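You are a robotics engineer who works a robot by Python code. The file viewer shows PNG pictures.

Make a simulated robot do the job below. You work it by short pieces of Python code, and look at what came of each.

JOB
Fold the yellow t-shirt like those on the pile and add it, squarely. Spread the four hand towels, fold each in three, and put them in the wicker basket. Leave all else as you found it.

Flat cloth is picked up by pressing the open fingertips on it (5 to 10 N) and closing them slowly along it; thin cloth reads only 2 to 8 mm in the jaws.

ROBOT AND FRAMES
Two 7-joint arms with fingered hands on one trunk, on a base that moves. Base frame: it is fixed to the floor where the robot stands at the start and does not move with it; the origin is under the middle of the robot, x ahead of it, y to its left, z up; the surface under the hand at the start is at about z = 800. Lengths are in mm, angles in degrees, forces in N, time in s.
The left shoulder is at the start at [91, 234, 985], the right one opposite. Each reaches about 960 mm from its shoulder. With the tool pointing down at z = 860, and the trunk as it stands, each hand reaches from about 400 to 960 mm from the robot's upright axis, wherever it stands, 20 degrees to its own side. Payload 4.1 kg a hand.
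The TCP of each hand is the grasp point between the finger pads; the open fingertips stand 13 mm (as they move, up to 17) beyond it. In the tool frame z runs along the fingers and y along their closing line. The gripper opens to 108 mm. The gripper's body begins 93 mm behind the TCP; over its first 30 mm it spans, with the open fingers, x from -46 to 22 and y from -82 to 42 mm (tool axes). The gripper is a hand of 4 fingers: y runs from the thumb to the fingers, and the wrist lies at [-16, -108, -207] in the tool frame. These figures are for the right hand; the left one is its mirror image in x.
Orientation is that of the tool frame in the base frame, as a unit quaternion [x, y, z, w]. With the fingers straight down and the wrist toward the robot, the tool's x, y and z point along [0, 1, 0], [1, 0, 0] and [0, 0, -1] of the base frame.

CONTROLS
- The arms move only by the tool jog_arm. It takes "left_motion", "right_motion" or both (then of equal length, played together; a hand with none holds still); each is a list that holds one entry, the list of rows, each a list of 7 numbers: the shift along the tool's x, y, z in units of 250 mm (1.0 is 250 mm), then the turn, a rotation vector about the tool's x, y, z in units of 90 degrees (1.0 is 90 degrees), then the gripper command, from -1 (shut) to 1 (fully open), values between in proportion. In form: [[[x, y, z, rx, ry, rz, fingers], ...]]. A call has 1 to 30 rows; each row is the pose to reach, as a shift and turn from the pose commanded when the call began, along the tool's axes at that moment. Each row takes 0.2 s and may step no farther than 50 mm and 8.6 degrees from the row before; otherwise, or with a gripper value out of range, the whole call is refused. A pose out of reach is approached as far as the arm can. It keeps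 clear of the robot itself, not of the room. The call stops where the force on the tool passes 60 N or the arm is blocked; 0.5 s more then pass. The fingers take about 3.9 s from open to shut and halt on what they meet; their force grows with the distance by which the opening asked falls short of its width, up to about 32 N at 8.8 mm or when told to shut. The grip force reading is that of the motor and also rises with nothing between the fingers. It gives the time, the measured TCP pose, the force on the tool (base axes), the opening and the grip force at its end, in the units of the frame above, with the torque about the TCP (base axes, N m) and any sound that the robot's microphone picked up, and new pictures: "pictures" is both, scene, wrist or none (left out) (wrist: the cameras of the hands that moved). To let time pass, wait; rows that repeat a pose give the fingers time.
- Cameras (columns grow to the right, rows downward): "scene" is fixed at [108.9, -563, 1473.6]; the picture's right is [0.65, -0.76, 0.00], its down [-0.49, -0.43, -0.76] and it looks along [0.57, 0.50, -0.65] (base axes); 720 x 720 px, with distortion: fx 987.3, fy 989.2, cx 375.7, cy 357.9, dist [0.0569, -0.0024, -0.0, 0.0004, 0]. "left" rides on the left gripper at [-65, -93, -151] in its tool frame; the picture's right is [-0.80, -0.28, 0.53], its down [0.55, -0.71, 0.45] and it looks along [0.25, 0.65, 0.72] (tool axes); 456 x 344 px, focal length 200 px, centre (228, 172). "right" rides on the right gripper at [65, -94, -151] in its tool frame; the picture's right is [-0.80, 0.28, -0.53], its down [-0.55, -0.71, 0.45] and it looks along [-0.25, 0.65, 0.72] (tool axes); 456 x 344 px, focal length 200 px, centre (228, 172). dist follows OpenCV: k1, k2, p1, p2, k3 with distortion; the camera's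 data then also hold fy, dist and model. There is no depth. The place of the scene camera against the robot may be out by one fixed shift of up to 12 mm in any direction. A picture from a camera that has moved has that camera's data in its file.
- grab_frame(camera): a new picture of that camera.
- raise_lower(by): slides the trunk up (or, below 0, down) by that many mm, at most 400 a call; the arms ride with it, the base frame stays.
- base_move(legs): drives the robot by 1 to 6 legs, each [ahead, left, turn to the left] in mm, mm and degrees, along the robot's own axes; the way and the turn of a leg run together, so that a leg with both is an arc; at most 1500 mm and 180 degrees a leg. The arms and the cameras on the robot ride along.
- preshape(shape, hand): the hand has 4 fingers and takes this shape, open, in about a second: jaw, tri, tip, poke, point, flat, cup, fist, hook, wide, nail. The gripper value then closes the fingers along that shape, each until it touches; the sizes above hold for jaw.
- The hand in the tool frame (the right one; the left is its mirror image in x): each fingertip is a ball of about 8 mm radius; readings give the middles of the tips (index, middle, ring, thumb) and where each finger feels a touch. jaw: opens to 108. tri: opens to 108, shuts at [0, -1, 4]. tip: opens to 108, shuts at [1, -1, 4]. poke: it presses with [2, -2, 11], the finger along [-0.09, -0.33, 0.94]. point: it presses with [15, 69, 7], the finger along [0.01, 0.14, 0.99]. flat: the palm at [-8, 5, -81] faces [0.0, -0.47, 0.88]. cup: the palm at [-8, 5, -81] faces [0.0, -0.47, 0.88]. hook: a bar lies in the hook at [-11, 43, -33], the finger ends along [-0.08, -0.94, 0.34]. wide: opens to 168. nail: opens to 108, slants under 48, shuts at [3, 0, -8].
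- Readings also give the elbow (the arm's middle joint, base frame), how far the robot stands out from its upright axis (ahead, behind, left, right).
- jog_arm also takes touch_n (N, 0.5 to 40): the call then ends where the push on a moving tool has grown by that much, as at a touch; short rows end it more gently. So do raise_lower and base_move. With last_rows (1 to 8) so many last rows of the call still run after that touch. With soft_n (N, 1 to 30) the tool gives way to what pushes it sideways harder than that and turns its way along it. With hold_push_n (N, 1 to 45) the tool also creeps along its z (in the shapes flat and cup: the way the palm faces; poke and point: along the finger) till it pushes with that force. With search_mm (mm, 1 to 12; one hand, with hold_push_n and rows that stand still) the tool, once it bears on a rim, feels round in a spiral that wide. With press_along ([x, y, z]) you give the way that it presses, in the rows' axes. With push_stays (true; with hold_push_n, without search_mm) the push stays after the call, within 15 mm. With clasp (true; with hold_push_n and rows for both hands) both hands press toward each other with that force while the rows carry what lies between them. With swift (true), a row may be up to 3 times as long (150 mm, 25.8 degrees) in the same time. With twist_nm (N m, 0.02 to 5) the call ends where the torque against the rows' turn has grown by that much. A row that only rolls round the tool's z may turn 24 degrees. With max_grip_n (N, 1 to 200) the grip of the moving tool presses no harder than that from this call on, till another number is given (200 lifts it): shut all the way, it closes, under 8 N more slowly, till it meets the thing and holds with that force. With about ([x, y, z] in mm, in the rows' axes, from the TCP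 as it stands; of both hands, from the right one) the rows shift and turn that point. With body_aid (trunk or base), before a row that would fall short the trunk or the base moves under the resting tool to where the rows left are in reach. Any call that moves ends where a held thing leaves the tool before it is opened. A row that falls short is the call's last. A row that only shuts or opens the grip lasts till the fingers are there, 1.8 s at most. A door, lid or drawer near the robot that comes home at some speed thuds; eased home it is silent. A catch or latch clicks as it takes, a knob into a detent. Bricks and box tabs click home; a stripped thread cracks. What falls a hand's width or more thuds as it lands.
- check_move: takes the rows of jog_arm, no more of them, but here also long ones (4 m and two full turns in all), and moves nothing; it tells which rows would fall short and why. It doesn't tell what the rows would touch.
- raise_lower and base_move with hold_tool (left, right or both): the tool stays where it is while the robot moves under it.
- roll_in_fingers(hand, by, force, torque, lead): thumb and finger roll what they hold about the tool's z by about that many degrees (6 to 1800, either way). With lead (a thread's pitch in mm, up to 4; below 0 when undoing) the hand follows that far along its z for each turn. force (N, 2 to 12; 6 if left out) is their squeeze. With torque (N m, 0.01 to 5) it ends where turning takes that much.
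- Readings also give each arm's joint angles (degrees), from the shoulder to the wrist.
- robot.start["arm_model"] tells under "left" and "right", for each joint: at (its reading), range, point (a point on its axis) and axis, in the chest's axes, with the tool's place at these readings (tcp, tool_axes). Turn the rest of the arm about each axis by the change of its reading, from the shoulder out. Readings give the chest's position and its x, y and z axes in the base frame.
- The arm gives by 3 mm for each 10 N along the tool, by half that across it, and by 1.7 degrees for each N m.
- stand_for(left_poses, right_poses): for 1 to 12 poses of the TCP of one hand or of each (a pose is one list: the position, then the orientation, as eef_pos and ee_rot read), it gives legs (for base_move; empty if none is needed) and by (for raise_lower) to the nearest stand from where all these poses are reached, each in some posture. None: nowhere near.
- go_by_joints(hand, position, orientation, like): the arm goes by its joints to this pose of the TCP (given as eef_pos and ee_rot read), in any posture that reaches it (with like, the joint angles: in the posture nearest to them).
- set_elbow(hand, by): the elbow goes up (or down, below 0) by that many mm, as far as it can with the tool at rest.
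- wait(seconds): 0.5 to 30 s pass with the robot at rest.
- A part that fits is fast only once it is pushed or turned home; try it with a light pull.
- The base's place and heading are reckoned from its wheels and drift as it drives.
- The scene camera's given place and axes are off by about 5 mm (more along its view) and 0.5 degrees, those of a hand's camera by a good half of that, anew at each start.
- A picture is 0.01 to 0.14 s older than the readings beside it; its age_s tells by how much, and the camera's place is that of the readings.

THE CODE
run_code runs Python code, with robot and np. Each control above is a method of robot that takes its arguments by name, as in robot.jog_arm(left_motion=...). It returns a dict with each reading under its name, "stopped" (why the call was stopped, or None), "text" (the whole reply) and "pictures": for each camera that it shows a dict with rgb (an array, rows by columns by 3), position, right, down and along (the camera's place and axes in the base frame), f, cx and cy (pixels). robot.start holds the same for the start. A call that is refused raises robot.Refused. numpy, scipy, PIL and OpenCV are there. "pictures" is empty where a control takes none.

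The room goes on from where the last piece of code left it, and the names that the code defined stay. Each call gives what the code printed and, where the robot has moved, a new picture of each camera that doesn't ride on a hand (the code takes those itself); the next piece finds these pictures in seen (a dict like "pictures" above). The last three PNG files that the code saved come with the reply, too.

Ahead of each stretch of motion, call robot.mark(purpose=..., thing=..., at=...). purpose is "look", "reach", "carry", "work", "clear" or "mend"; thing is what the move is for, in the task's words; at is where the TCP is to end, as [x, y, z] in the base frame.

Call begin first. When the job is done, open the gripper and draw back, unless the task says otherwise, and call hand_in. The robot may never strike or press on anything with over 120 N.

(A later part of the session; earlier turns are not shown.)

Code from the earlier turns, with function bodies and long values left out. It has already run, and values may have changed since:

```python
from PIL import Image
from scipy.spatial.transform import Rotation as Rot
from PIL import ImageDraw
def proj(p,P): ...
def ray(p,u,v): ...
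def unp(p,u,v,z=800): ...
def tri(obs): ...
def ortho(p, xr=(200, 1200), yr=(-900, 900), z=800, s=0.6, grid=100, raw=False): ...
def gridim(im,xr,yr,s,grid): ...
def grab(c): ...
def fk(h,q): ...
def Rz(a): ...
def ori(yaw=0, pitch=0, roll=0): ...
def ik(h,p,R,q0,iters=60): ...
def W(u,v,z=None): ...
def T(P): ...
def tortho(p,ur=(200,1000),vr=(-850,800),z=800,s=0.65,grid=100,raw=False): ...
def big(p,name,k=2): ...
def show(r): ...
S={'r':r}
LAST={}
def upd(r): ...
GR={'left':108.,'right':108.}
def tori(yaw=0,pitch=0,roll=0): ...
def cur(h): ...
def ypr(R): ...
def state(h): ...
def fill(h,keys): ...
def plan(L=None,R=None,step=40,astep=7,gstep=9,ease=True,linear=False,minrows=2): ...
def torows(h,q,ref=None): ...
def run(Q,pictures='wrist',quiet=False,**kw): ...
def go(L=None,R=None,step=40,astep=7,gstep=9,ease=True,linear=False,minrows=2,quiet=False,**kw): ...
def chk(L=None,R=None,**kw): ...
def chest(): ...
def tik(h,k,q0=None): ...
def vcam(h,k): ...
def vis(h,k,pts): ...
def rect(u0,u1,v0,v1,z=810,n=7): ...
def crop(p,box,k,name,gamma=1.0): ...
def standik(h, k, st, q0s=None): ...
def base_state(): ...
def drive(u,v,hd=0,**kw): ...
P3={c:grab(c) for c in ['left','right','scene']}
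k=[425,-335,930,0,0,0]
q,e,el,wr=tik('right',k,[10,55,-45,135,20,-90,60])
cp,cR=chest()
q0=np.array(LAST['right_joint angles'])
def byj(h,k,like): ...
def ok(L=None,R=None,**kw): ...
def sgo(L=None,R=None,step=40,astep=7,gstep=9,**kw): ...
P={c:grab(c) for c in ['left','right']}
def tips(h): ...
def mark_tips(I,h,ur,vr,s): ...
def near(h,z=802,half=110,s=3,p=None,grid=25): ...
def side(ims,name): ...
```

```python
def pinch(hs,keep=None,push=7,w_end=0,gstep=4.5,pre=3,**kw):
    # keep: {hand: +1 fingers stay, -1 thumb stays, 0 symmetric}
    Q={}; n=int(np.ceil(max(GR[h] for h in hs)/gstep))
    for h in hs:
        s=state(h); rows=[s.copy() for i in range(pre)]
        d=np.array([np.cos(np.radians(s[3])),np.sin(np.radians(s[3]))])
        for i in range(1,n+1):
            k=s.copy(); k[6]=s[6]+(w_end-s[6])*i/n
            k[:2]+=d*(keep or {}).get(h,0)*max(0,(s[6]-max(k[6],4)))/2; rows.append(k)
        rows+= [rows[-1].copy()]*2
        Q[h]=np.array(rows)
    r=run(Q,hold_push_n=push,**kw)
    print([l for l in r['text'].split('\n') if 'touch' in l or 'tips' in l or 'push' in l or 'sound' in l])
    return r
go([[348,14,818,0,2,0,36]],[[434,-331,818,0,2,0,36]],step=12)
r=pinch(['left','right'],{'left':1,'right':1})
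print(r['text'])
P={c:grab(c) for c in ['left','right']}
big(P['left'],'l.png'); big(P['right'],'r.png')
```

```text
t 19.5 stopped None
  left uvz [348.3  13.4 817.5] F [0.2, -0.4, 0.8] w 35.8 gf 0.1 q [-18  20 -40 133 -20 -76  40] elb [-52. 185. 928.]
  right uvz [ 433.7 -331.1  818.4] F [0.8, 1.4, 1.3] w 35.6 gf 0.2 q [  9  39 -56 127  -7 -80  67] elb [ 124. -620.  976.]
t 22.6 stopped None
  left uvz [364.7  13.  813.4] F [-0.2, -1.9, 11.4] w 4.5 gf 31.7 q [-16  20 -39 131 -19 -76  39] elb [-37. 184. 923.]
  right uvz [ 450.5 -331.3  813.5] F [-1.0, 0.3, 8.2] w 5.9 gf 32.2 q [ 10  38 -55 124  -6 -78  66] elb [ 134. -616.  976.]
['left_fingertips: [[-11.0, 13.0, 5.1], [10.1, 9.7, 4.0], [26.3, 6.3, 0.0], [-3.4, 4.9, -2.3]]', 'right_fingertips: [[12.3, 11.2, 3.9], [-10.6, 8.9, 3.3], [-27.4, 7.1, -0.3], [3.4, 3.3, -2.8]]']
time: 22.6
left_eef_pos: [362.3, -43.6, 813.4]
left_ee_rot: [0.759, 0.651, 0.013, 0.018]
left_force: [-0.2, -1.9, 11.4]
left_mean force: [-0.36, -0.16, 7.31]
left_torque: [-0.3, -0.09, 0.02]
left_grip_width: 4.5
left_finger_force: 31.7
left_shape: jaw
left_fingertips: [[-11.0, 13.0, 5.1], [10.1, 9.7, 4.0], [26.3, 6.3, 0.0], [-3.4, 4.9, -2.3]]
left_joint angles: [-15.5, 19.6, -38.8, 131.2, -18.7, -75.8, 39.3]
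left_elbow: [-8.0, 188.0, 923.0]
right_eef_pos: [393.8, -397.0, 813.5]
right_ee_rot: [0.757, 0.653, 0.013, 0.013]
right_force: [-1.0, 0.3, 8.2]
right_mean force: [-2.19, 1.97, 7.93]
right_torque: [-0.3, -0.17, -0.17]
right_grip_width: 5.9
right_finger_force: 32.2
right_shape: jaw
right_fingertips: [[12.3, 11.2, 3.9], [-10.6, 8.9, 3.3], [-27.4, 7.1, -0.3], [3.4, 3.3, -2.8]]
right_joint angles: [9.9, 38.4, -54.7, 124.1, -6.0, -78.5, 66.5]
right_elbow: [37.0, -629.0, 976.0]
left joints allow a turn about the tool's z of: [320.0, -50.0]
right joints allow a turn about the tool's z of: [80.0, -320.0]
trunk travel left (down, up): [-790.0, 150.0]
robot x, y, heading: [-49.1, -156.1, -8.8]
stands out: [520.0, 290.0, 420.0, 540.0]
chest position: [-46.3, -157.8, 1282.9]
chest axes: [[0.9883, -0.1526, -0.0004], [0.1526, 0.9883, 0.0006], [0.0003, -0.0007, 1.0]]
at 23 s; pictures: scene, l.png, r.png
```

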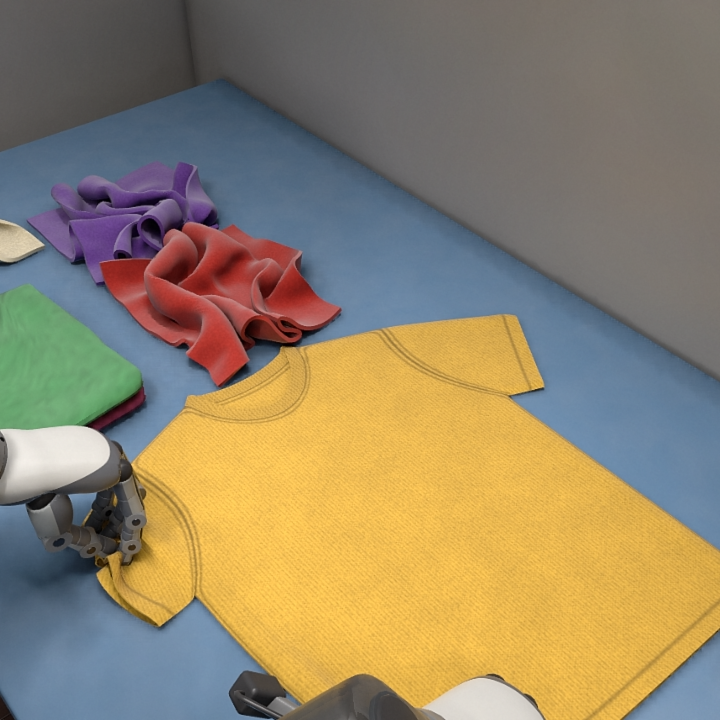

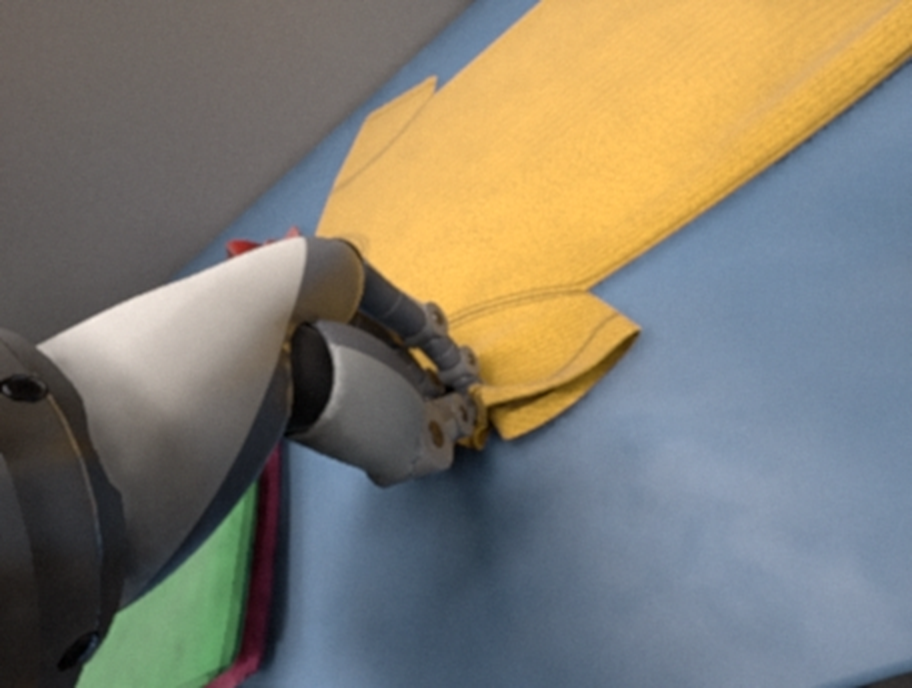

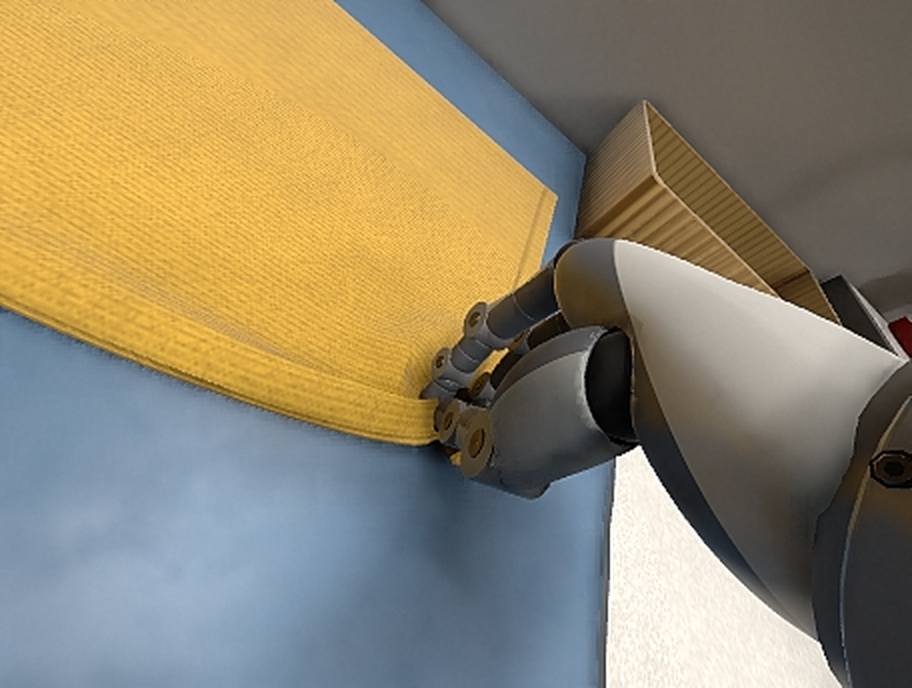

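```python
def arc(s,u1,z1,H,pitch1,n=8,v1=None,yaw1=None):
    ks=[]
    for i in range(1,n+1):
        f=i/n; th=np.pi*f; g=(1-np.cos(th))/2
        ks.append([s[0]+(u1-s[0])*g, s[1] if v1 is None else s[1]+(v1-s[1])*g, s[2]+(z1-s[2])*f+H*np.sin(th), s[3] if yaw1 is None else s[3]+(yaw1-s[3])*g, s[4]+(pitch1-s[4])*f,0,s[6]])
    return ks
print(T(unp(P3['scene'],191,392,802)),T(unp(seen['scene'],188,396,802)))
L=arc(state('left'),603,830,98,-25); Rr=arc(state('right'),518,830,28,-25)
robot.mark(purpose='work',thing='yellow t-shirt, near side folded in',at=list(W(*L[-1][:3])))
r=sgo(L,Rr,step=22)
def look(hs=('left','right'),k=2):
    global P
    P={c:grab(c) for c in ['left','right','scene']}
    for h in hs: big(P[h],h[0]+'.png',k)
look()
```

```text
[525.02049503 136.0135535  802.        ] [519.59070252 132.92934391 802.        ]
t 27.3 stopped None
  left uvz [603.1  13.  824.3] F [-1.0, 0.4, 2.9] w 0.0 gf 32.2 q [ 30  12 -21  87  17 -99  29] elb [276. 123. 973.]
  right uvz [ 517.1 -330.9  826.8] F [0.2, 0.6, 1.2] w 0.8 gf 32.1 q [ 28  34 -45 110  35 -95  56] elb [ 257. -576. 1008.]
at 27 s; pictures: scene, l.png, r.png
```

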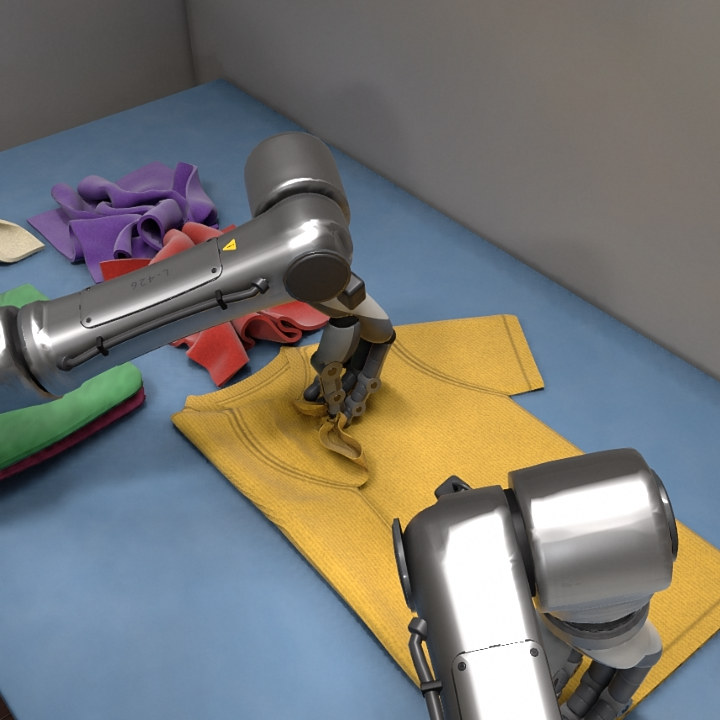

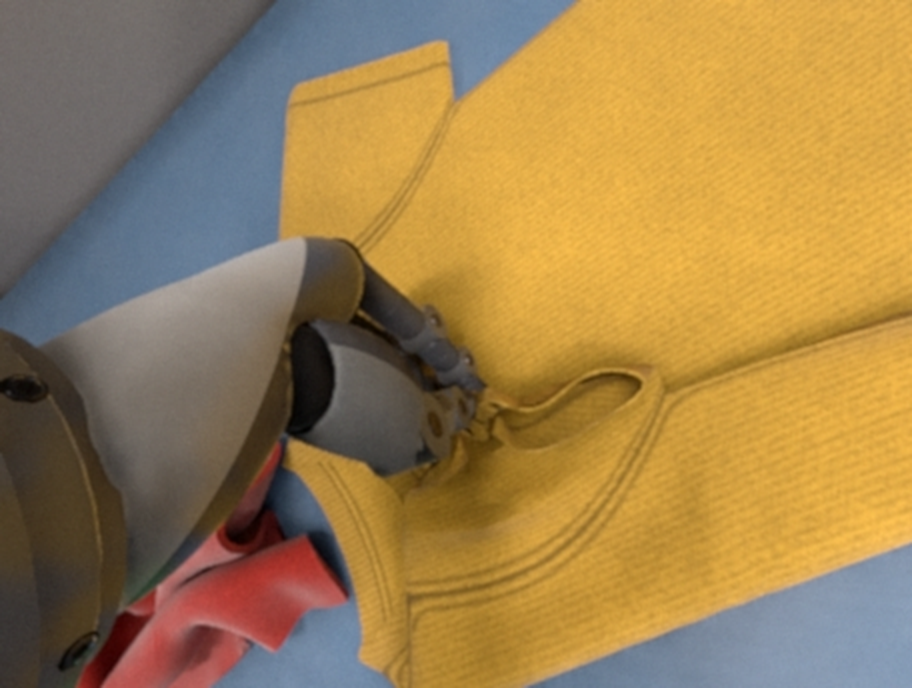

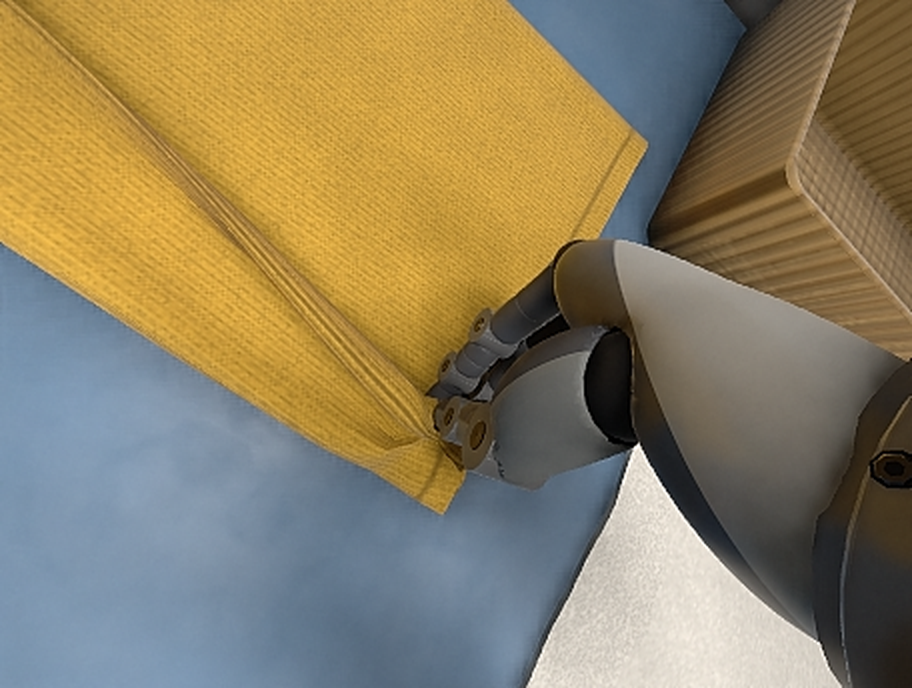

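```python
def maps(cs,ur,vr,z=803,s=1.0,grid=50,name='a.png',vertical=False):
    ims=[tortho(P[c],ur,vr,z=z,s=s,grid=grid) for c in cs]
    for c,I in zip(cs,ims):
        if c!='scene': mark_tips(I,c,ur,vr,s)
    if vertical:
        I=Image.new('RGB',(ims[0].width,sum(i.height+6 for i in ims)))
        for j,i in enumerate(ims): I.paste(i,(0,j*(i.height+6)))
        I.save(name)
    else: side(ims,name)
maps(['scene','left','right'],(400,720),(-420,200),z=805,s=1.3,vertical=True)
```

```text
at 27 s; pictures: a.png
```

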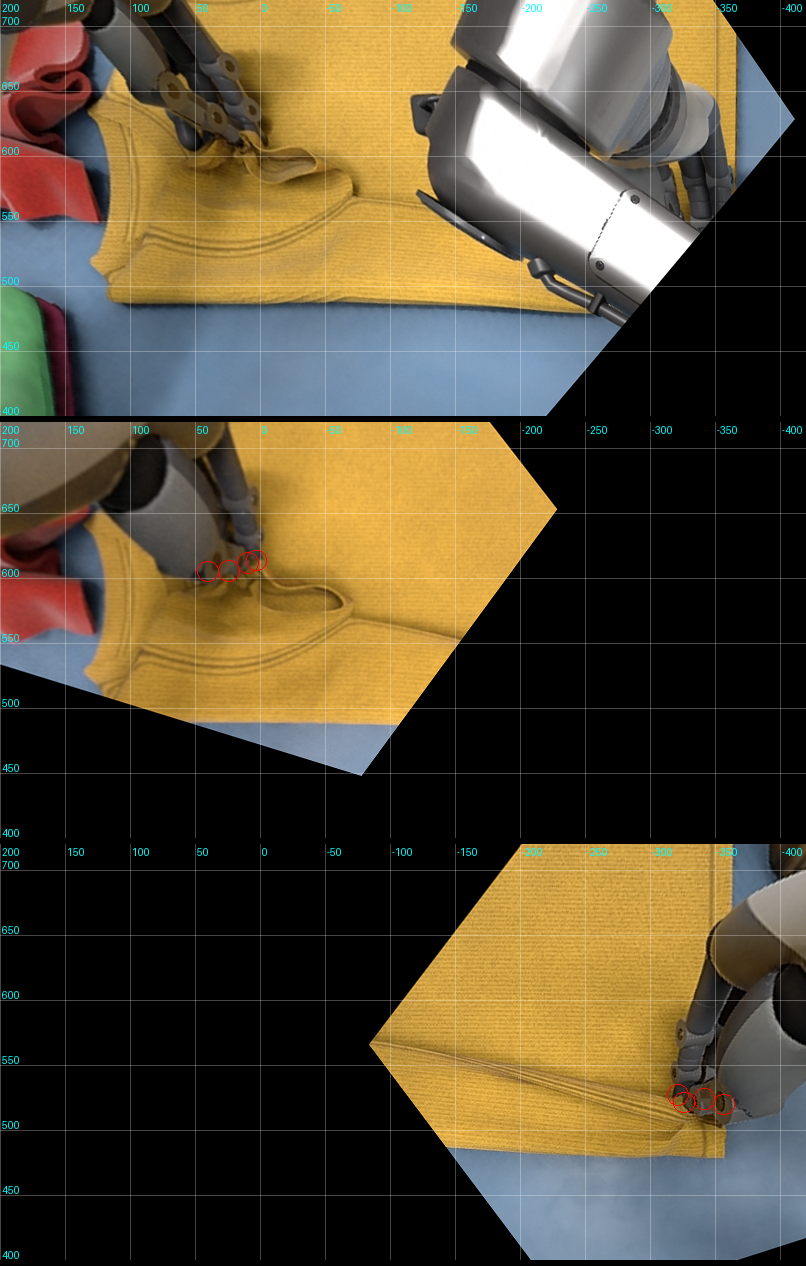

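```python
def U(c,x,y,z=802,k=2): return T(unp(P[c],x/k,y/k,z)).round(0) if c!='scene' else T(unp(P[c],x,y,z)).round(0)
print(U('left',293,85),U('left',447,41),U('scene',515,316),U('right',648,145))
L=[[603,13,826,0,-22,0,4],[619,13,828,0,-12,0,34],[672,13,826,0,0,0,36],[745,11,865,0,2,0,36],[822,10,835,0,2,0,36]]
Rr=[[527,-331,827,0,-22,0,0],[542,-331,828,0,-12,0,34],[595,-331,826,0,0,0,36],[665,-330,860,0,2,0,36],[728,-329,835,0,2,0,36]]
robot.mark(purpose='reach',thing='yellow t-shirt, far sleeve and hem',at=list(W(*L[-1][:3])))
r=sgo(L,Rr,step=[10,12,18,35,30],gstep=7)
look()
side([near('left'),near('right')],'a.png')
```

```text
[865.  10. 802.] [800. -86. 802.] [862.  11. 802.] [ 762. -367.  802.]
t 31.3 stopped None
  left uvz [822.9  10.2 834.5] F [-0.5, -1.1, 0.9] w 33.9 gf 0.1 q [ 49  10 -24  48  12 -53  29] elb [ 369.   85. 1057.]
  right uvz [ 728.6 -329.8  834.7] F [-1.1, 1.3, -0.2] w 34.2 gf 0.1 q [ 40  28 -48  81  17 -63  53] elb [ 321. -527. 1034.]
at 31 s; pictures: scene, l.png, r.png, a.png
```

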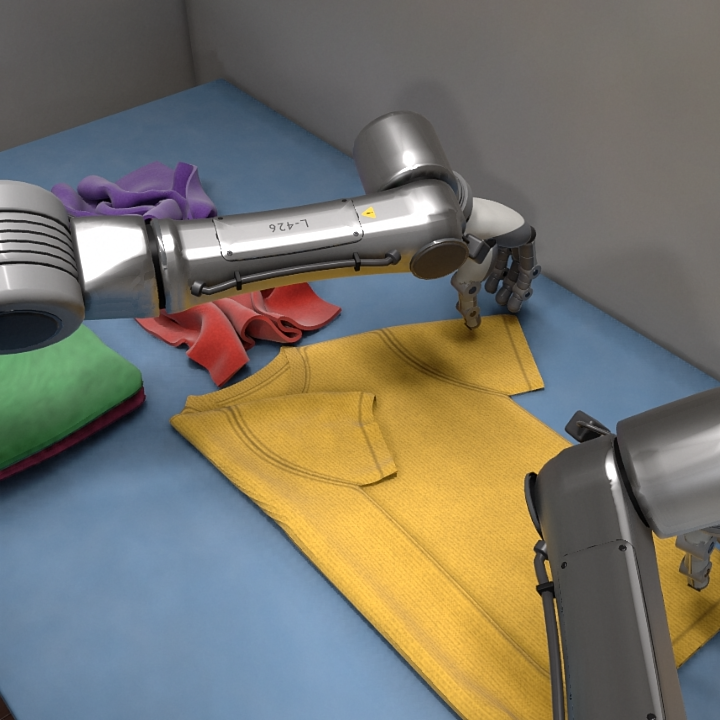

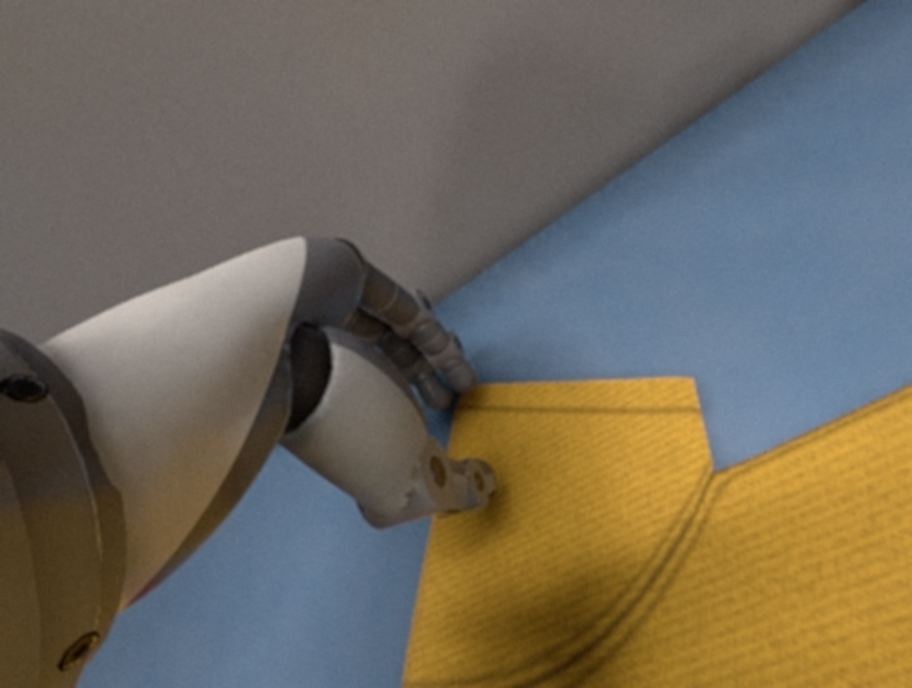

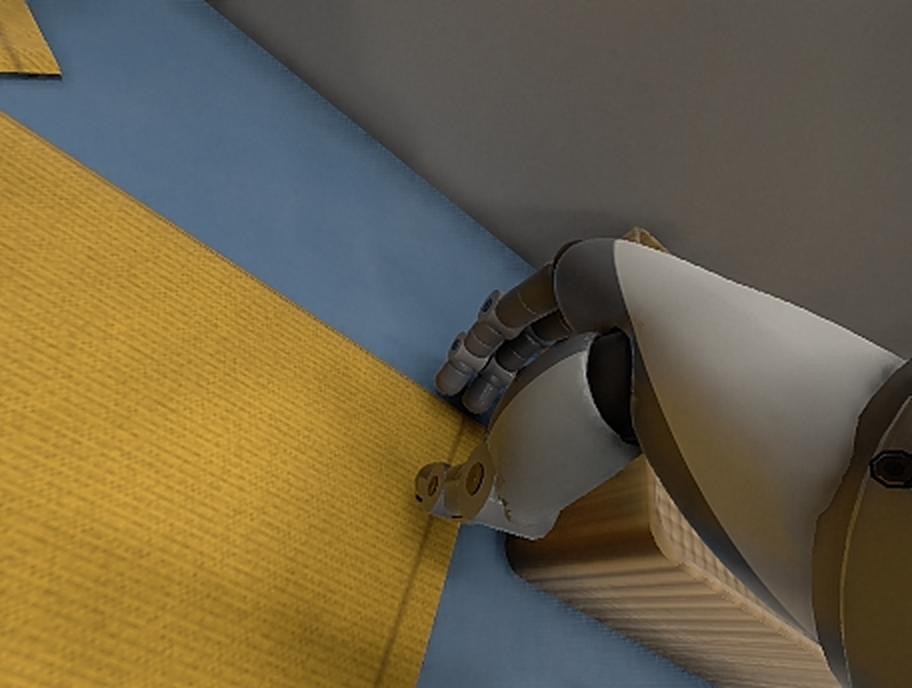

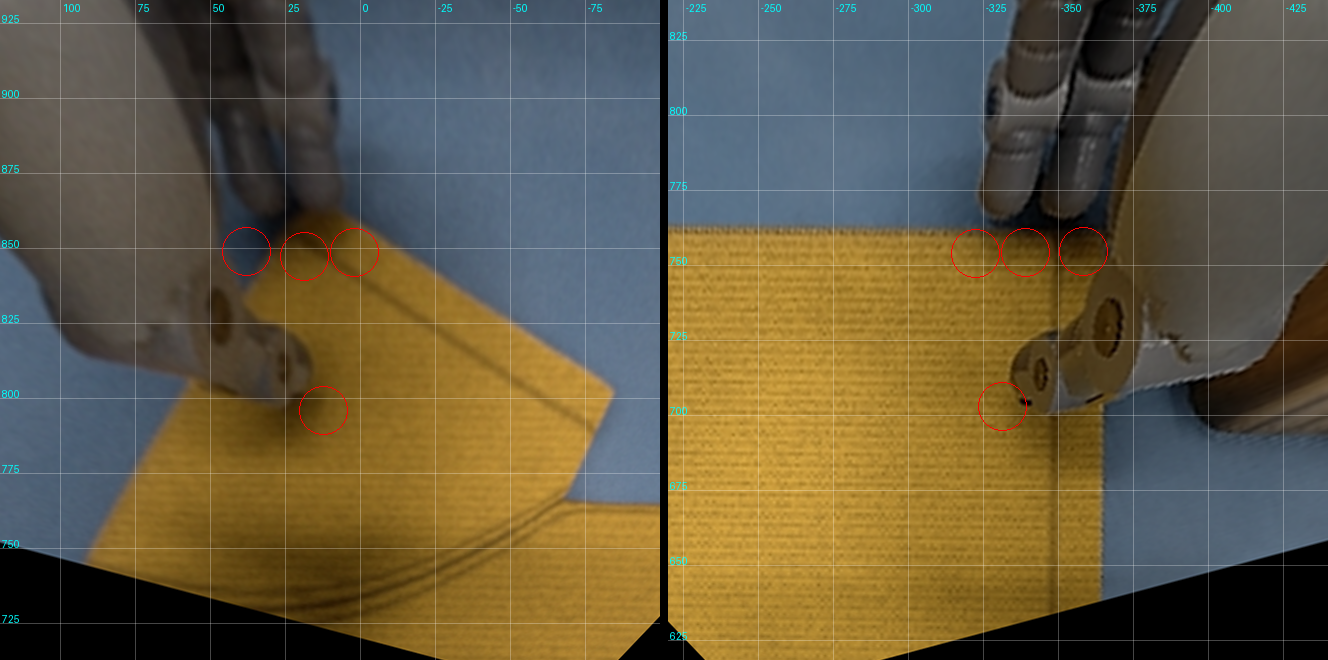

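```python
OFF={'left':np.zeros(3),'right':np.zeros(3)}
def run(Q,quiet=False,**kw):
    N=len(next(iter(Q.values()))); nch=int(np.ceil(N/30)); b=np.linspace(0,N,nch+1).round().astype(int)
    for i in range(nch):
        a={}
        for h,q in Q.items():
            p,R=cur(h); a[h+'_motion']=[torows(h,q[b[i]:b[i+1]],(p+OFF[h],R))]
        r=upd(robot.jog_arm(**a,**kw))
        for h,q in Q.items():
            GR[h]=q[b[i+1]-1][6]
            OFF[h]=cur(h)[1][:,2]*(0.55*kw['hold_push_n']) if 'hold_push_n' in kw else np.zeros(3)
        if r['stopped']: break
    S['r']=r
    if not quiet: show(r)
    return r
go([[823,6,818,0,2,0,36]],[[729,-331,818,0,2,0,36]],step=12,quiet=True)
r=pinch(['left','right'],{'left':-1,'right':-1})
assert min(LAST['left_grip_width'],LAST['right_grip_width'])>1.5
L=arc(state('left'),559,833,100,25); Rr=arc(state('right'),633,829,32,25)
robot.mark(purpose='work',thing='yellow t-shirt, far side folded in',at=list(W(*L[-1][:3])))
r=sgo(L,Rr,step=22)
look()
maps(['scene','left','right'],(430,750),(-420,200),z=805,s=1.3,vertical=True)
```

```text
t 36.0 stopped None
  left uvz [806.9   6.3 812.9] F [2.4, 0.2, 7.1] w 5.9 gf 31.7 q [ 46   9 -24  49   9 -52  31] elb [ 354.   86. 1039.]
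  right uvz [ 713.4 -330.3  813.6] F [-0.9, 0.6, 8.4] w 3.1 gf 32.2 q [ 37  27 -48  81  14 -61  54] elb [ 306. -528. 1020.]
['left_fingertips: [[-10.9, 11.8, 4.0], [11.0, 7.8, 2.0], [27.7, 6.3, -0.8], [-2.5, 3.5, -2.4]]', 'right_fingertips: [[9.5, 13.2, 4.4], [-9.6, 1.0, -0.2], [-28.1, 6.0, -0.3], [5.5, 9.2, -3.6]]']
t 37.2 stopped stopped in row 3 (right hand): the held thing left the tool; the commanded pose is now the measured one
  left uvz [795.3   6.3 854.7] F [0.2, -0.5, -1.1] w 2.8 gf 32.5 q [ 42  12 -25  63   7 -60  33] elb [ 339.  109. 1024.]
  right uvz [ 710.  -330.3  828.2] F [-1.1, 0.2, -0.7] w 0.0 gf 31.9 q [ 35  28 -47  85  10 -62  56] elb [ 298. -536. 1016.]
at 37 s; pictures: scene, l.png, r.png, a.png
```

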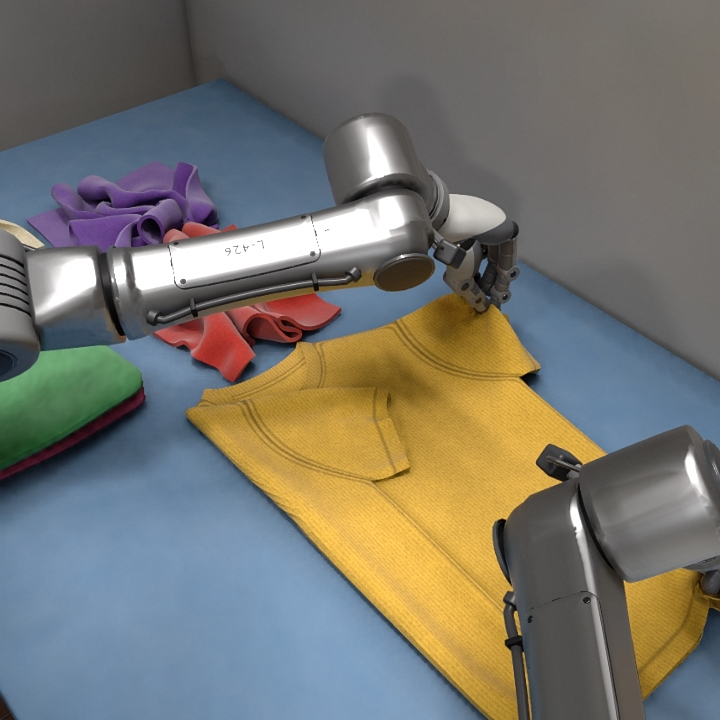

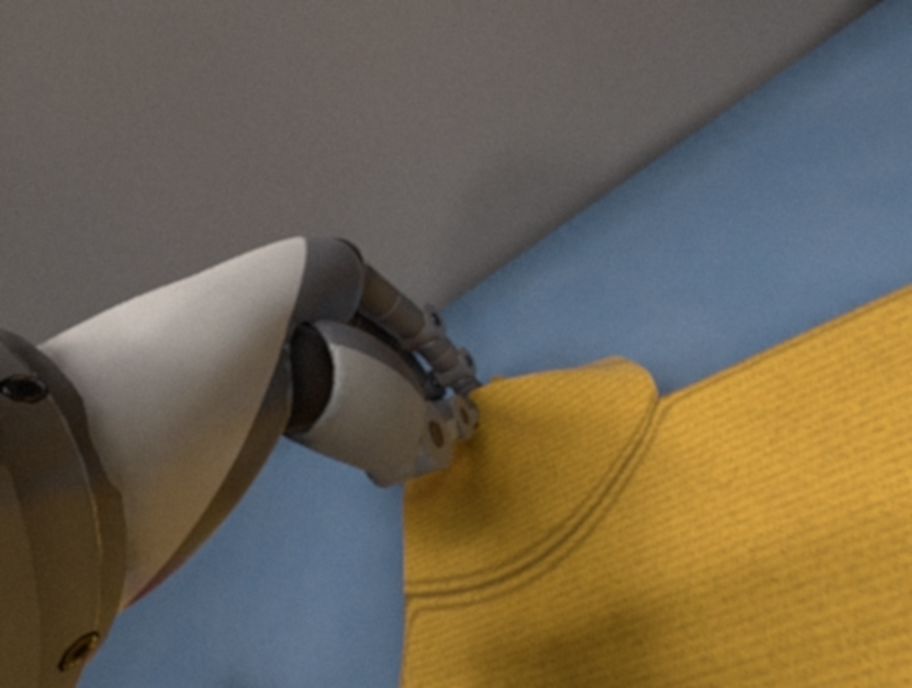

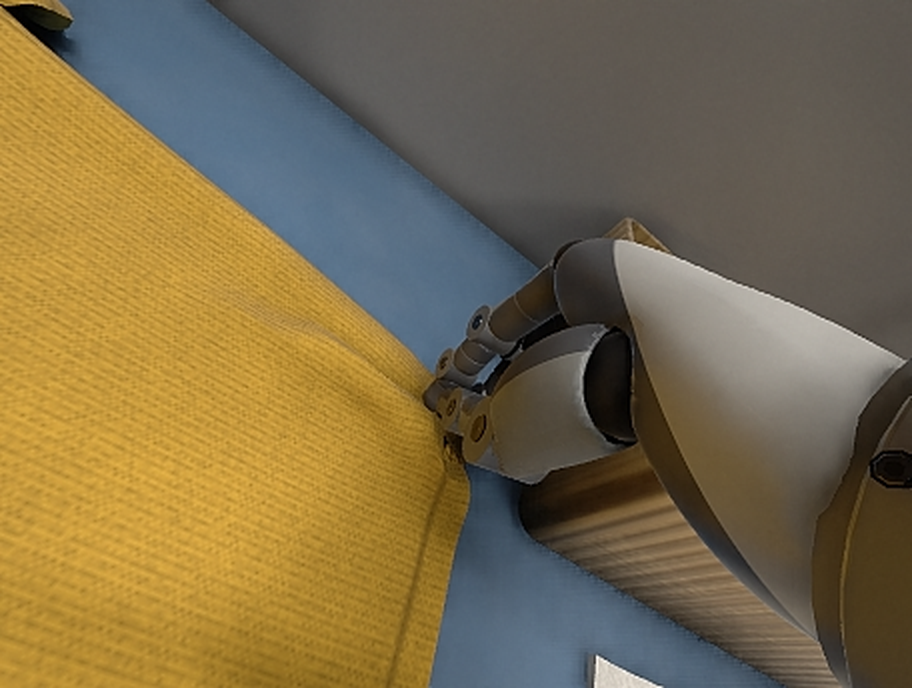

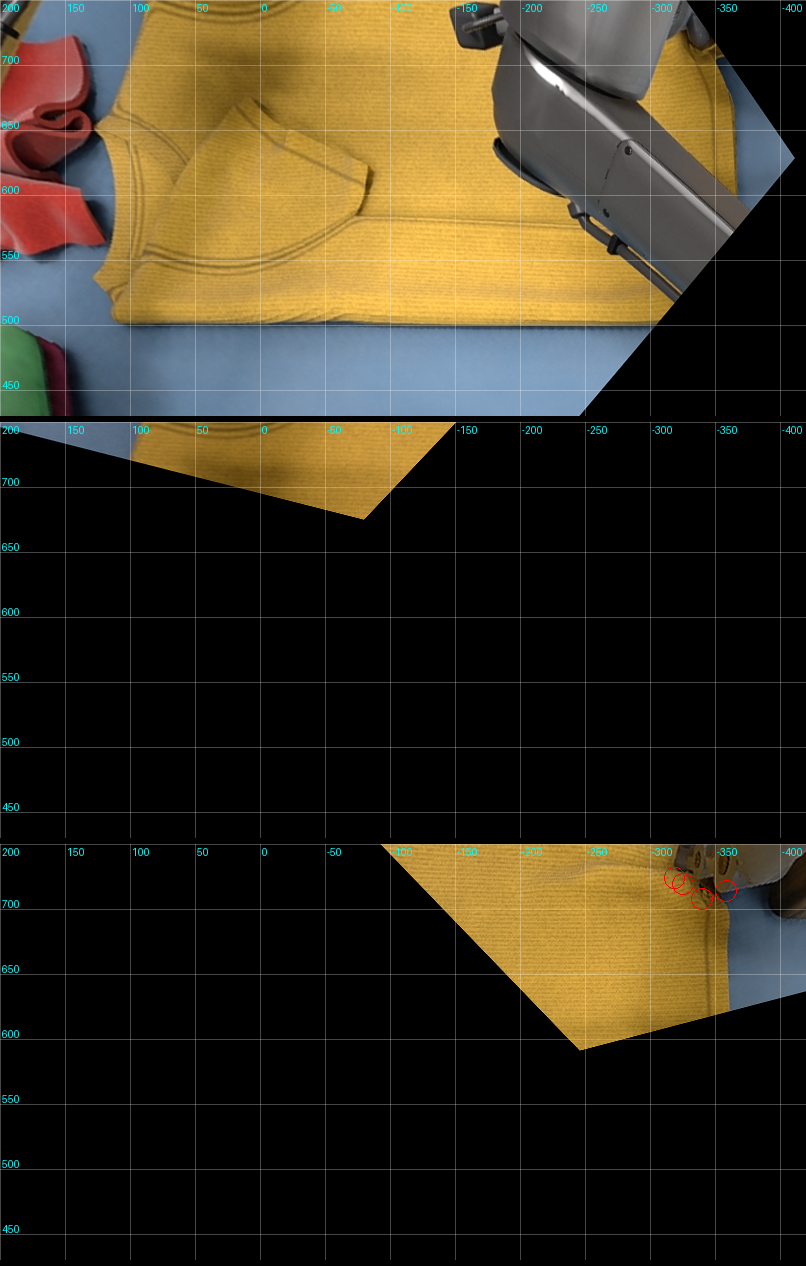

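```python
print(r['text'])
crop(P['right'],(170,150,290,270),7,'a.png',0.8)
crop(P['scene'],(620,520,720,680),6,'b.png',0.8)
```

```text
time: 37.2
left_eef_pos: [786.7, -116.8, 854.7]
left_ee_rot: [0.757, 0.652, 0.03, 0.029]
left_force: [0.2, -0.5, -1.1]
left_torque: [-0.1, -0.25, -0.13]
left_grip_width: 2.8
left_finger_force: 32.5
left_shape: jaw
left_fingertips: [[-10.0, 11.3, 4.9], [10.2, 6.9, 3.5], [26.4, 4.2, 0.2], [-2.5, 3.5, -2.4]]
left_joint angles: [42.3, 12.2, -25.3, 63.4, 7.1, -59.6, 33.4]
left_elbow: [352.0, 55.0, 1024.0]
right_eef_pos: [650.3, -436.2, 828.2]
right_ee_rot: [0.76, 0.648, 0.03, 0.034]
right_force: [-1.1, 0.2, -0.7]
right_torque: [-0.08, -0.35, 0.01]
right_grip_width: 0.0
right_finger_force: 31.9
right_shape: jaw
right_fingertips: [[11.5, 13.5, 6.0], [-9.6, -1.9, -0.4], [-27.8, 4.3, -0.4], [5.3, 9.4, -3.9]]
right_joint angles: [35.1, 28.2, -47.0, 85.3, 10.5, -62.3, 56.0]
right_elbow: [211.0, -576.0, 1016.0]
left joints allow a turn about the tool's z of: [70.0, -70.0]
right joints allow a turn about the tool's z of: [110.0, -110.0]
trunk travel left (down, up): [-789.0, 151.0]
robot x, y, heading: [-49.1, -156.1, -8.8]
stands out: [870.0, 290.0, 350.0, 460.0]
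chest position: [-40.4, -158.4, 1282.5]
chest axes: [[0.9883, -0.1525, -0.0051], [0.1525, 0.9883, 0.0004], [0.005, -0.0012, 1.0]]
stopped in row 3 (right hand): the held thing left the tool; the commanded pose is now the measured one
at 37 s; pictures: a.png, b.png
```

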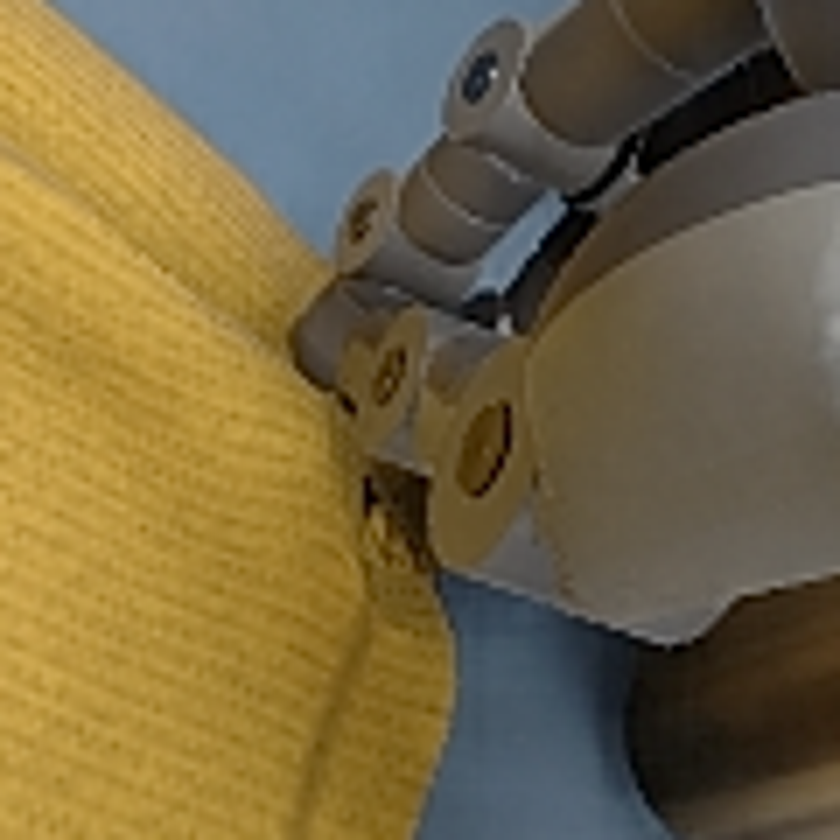

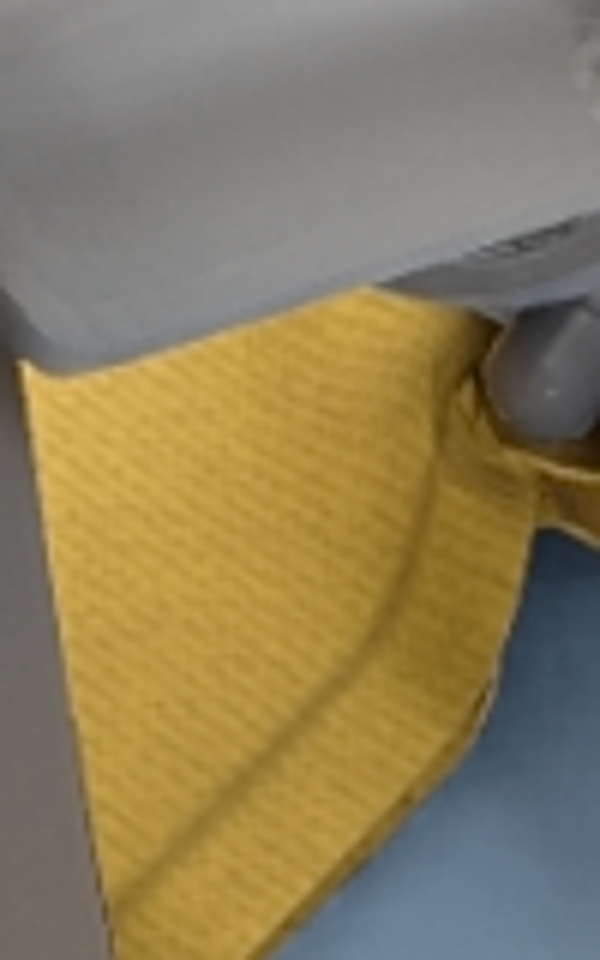

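```python
L=arc([807,6,813,0,2,0,0],560,833,100,25)[1:]; Rr=arc([713,-330,813,0,2,0,0],636,829,34,25)[1:]
r=sgo(L,Rr,step=22)
look()
maps(['scene','left','right'],(430,750),(-420,200),z=805,s=1.3,vertical=True)
```

```text
t 41.7 stopped None
  left uvz [559.8   6.1 832.9] F [0.1, -0.1, -2.3] w 2.5 gf 32.4 q [ -1  13 -30 108 -27 -50  44] elb [ 70. 148. 906.]
  right uvz [ 635.5 -329.9  829. ] F [-0.4, 1.5, -0.1] w 0.0 gf 31.9 q [ 17  29 -46  97 -24 -52  70] elb [ 188. -559.  959.]
at 42 s; pictures: scene, l.png, r.png, a.png
```

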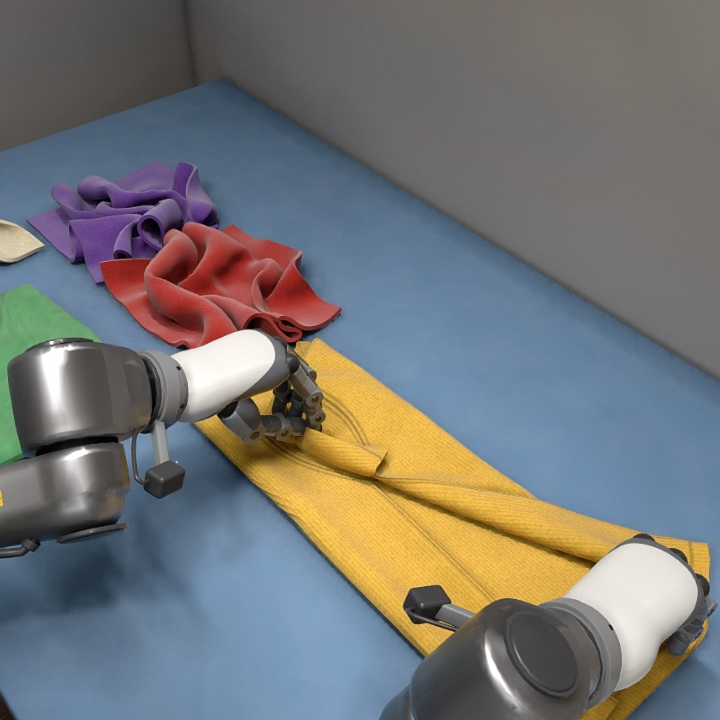

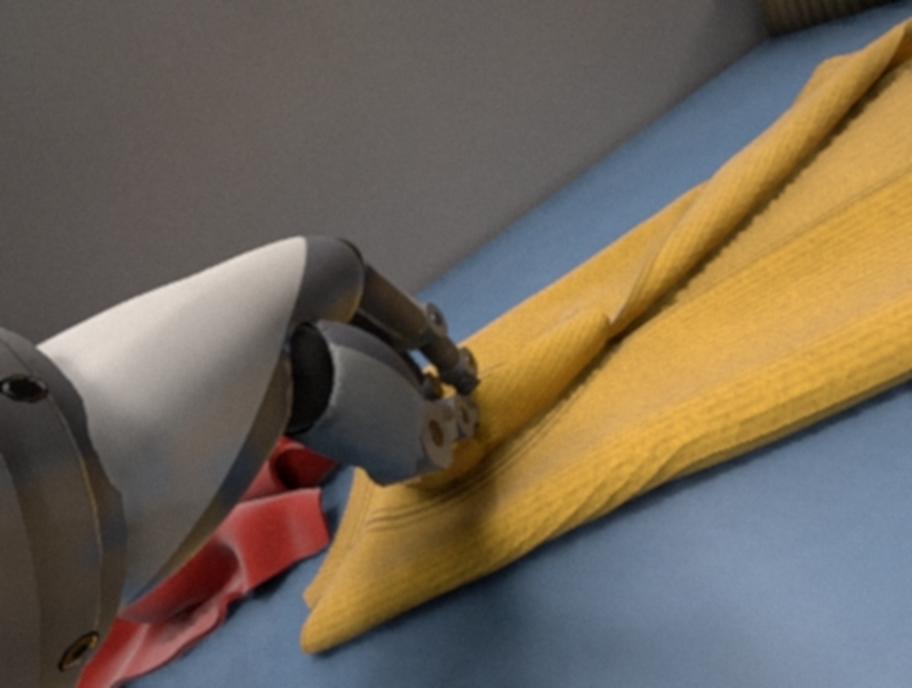

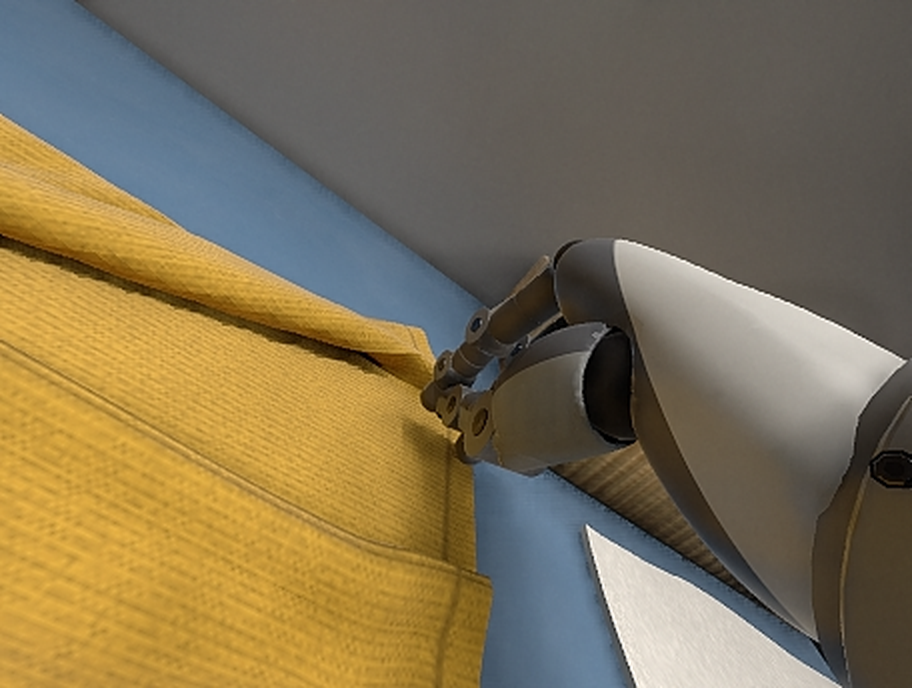

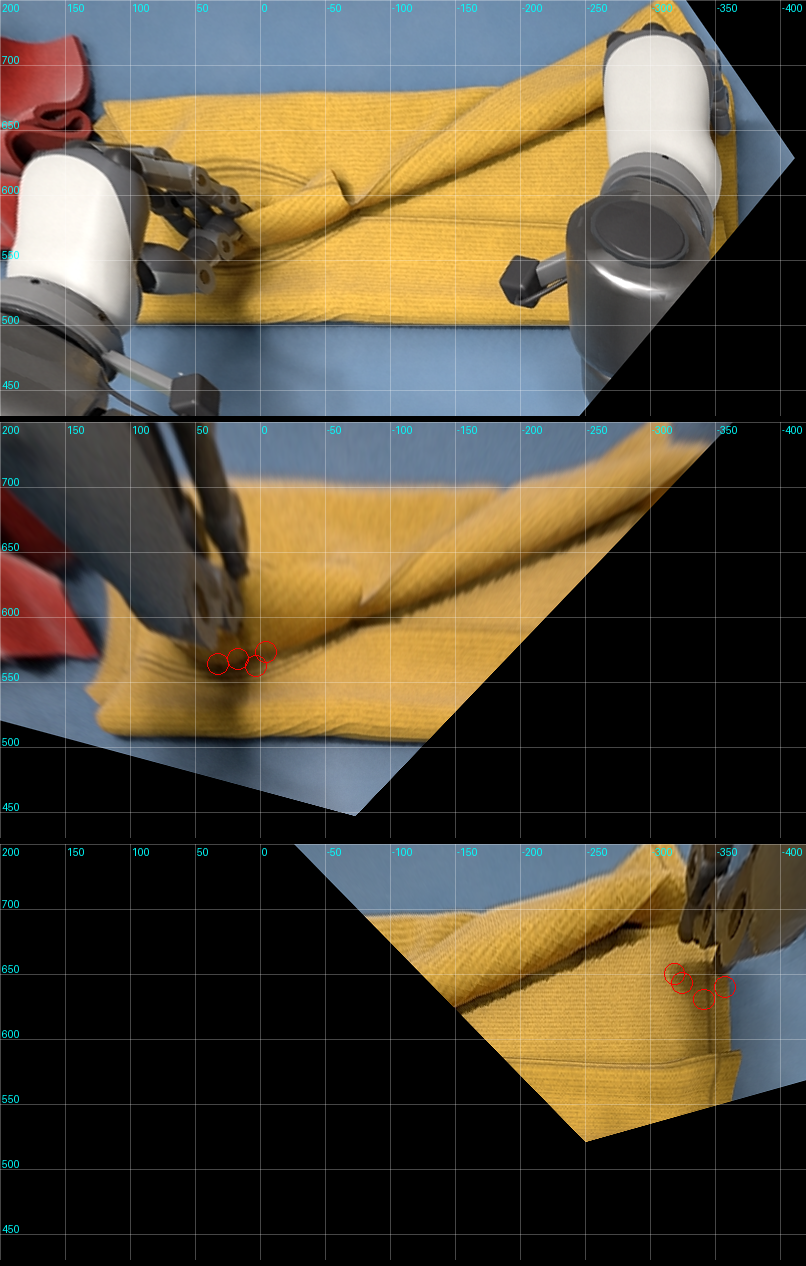

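```python
crop(P['right'],(130,130,270,260),7,'a.png',0.8)
crop(P['scene'],(480,460,720,700),4,'b.png',0.8)
crop(P['scene'],(230,320,470,560),4,'c.png',0.8)
X,e=tri([(P['scene'],710,543),(P['right'],421/2,328/2)]); print(T(X),e)
print(LAST['right_fingertips'],tips('right').round(),tips('left').round())
```

```text
[ 758.10104557 -311.73850909  806.78125621] [1.548392798134884, 1.5483927981351155]
[[11.0, 13.0, 6.0], [-11.4, -5.3, -0.7], [-27.7, 4.5, 0.4], [5.1, 9.6, -2.9]] [[ 650. -319.  829.]
 [ 630. -341.  827.]
 [ 640. -358.  830.]
 [ 643. -325.  836.]] [[573.  -5. 833.]
 [568.  17. 832.]
 [564.  32. 834.]
 [562.   3. 837.]]
at 42 s; pictures: a.png, b.png, c.png
```

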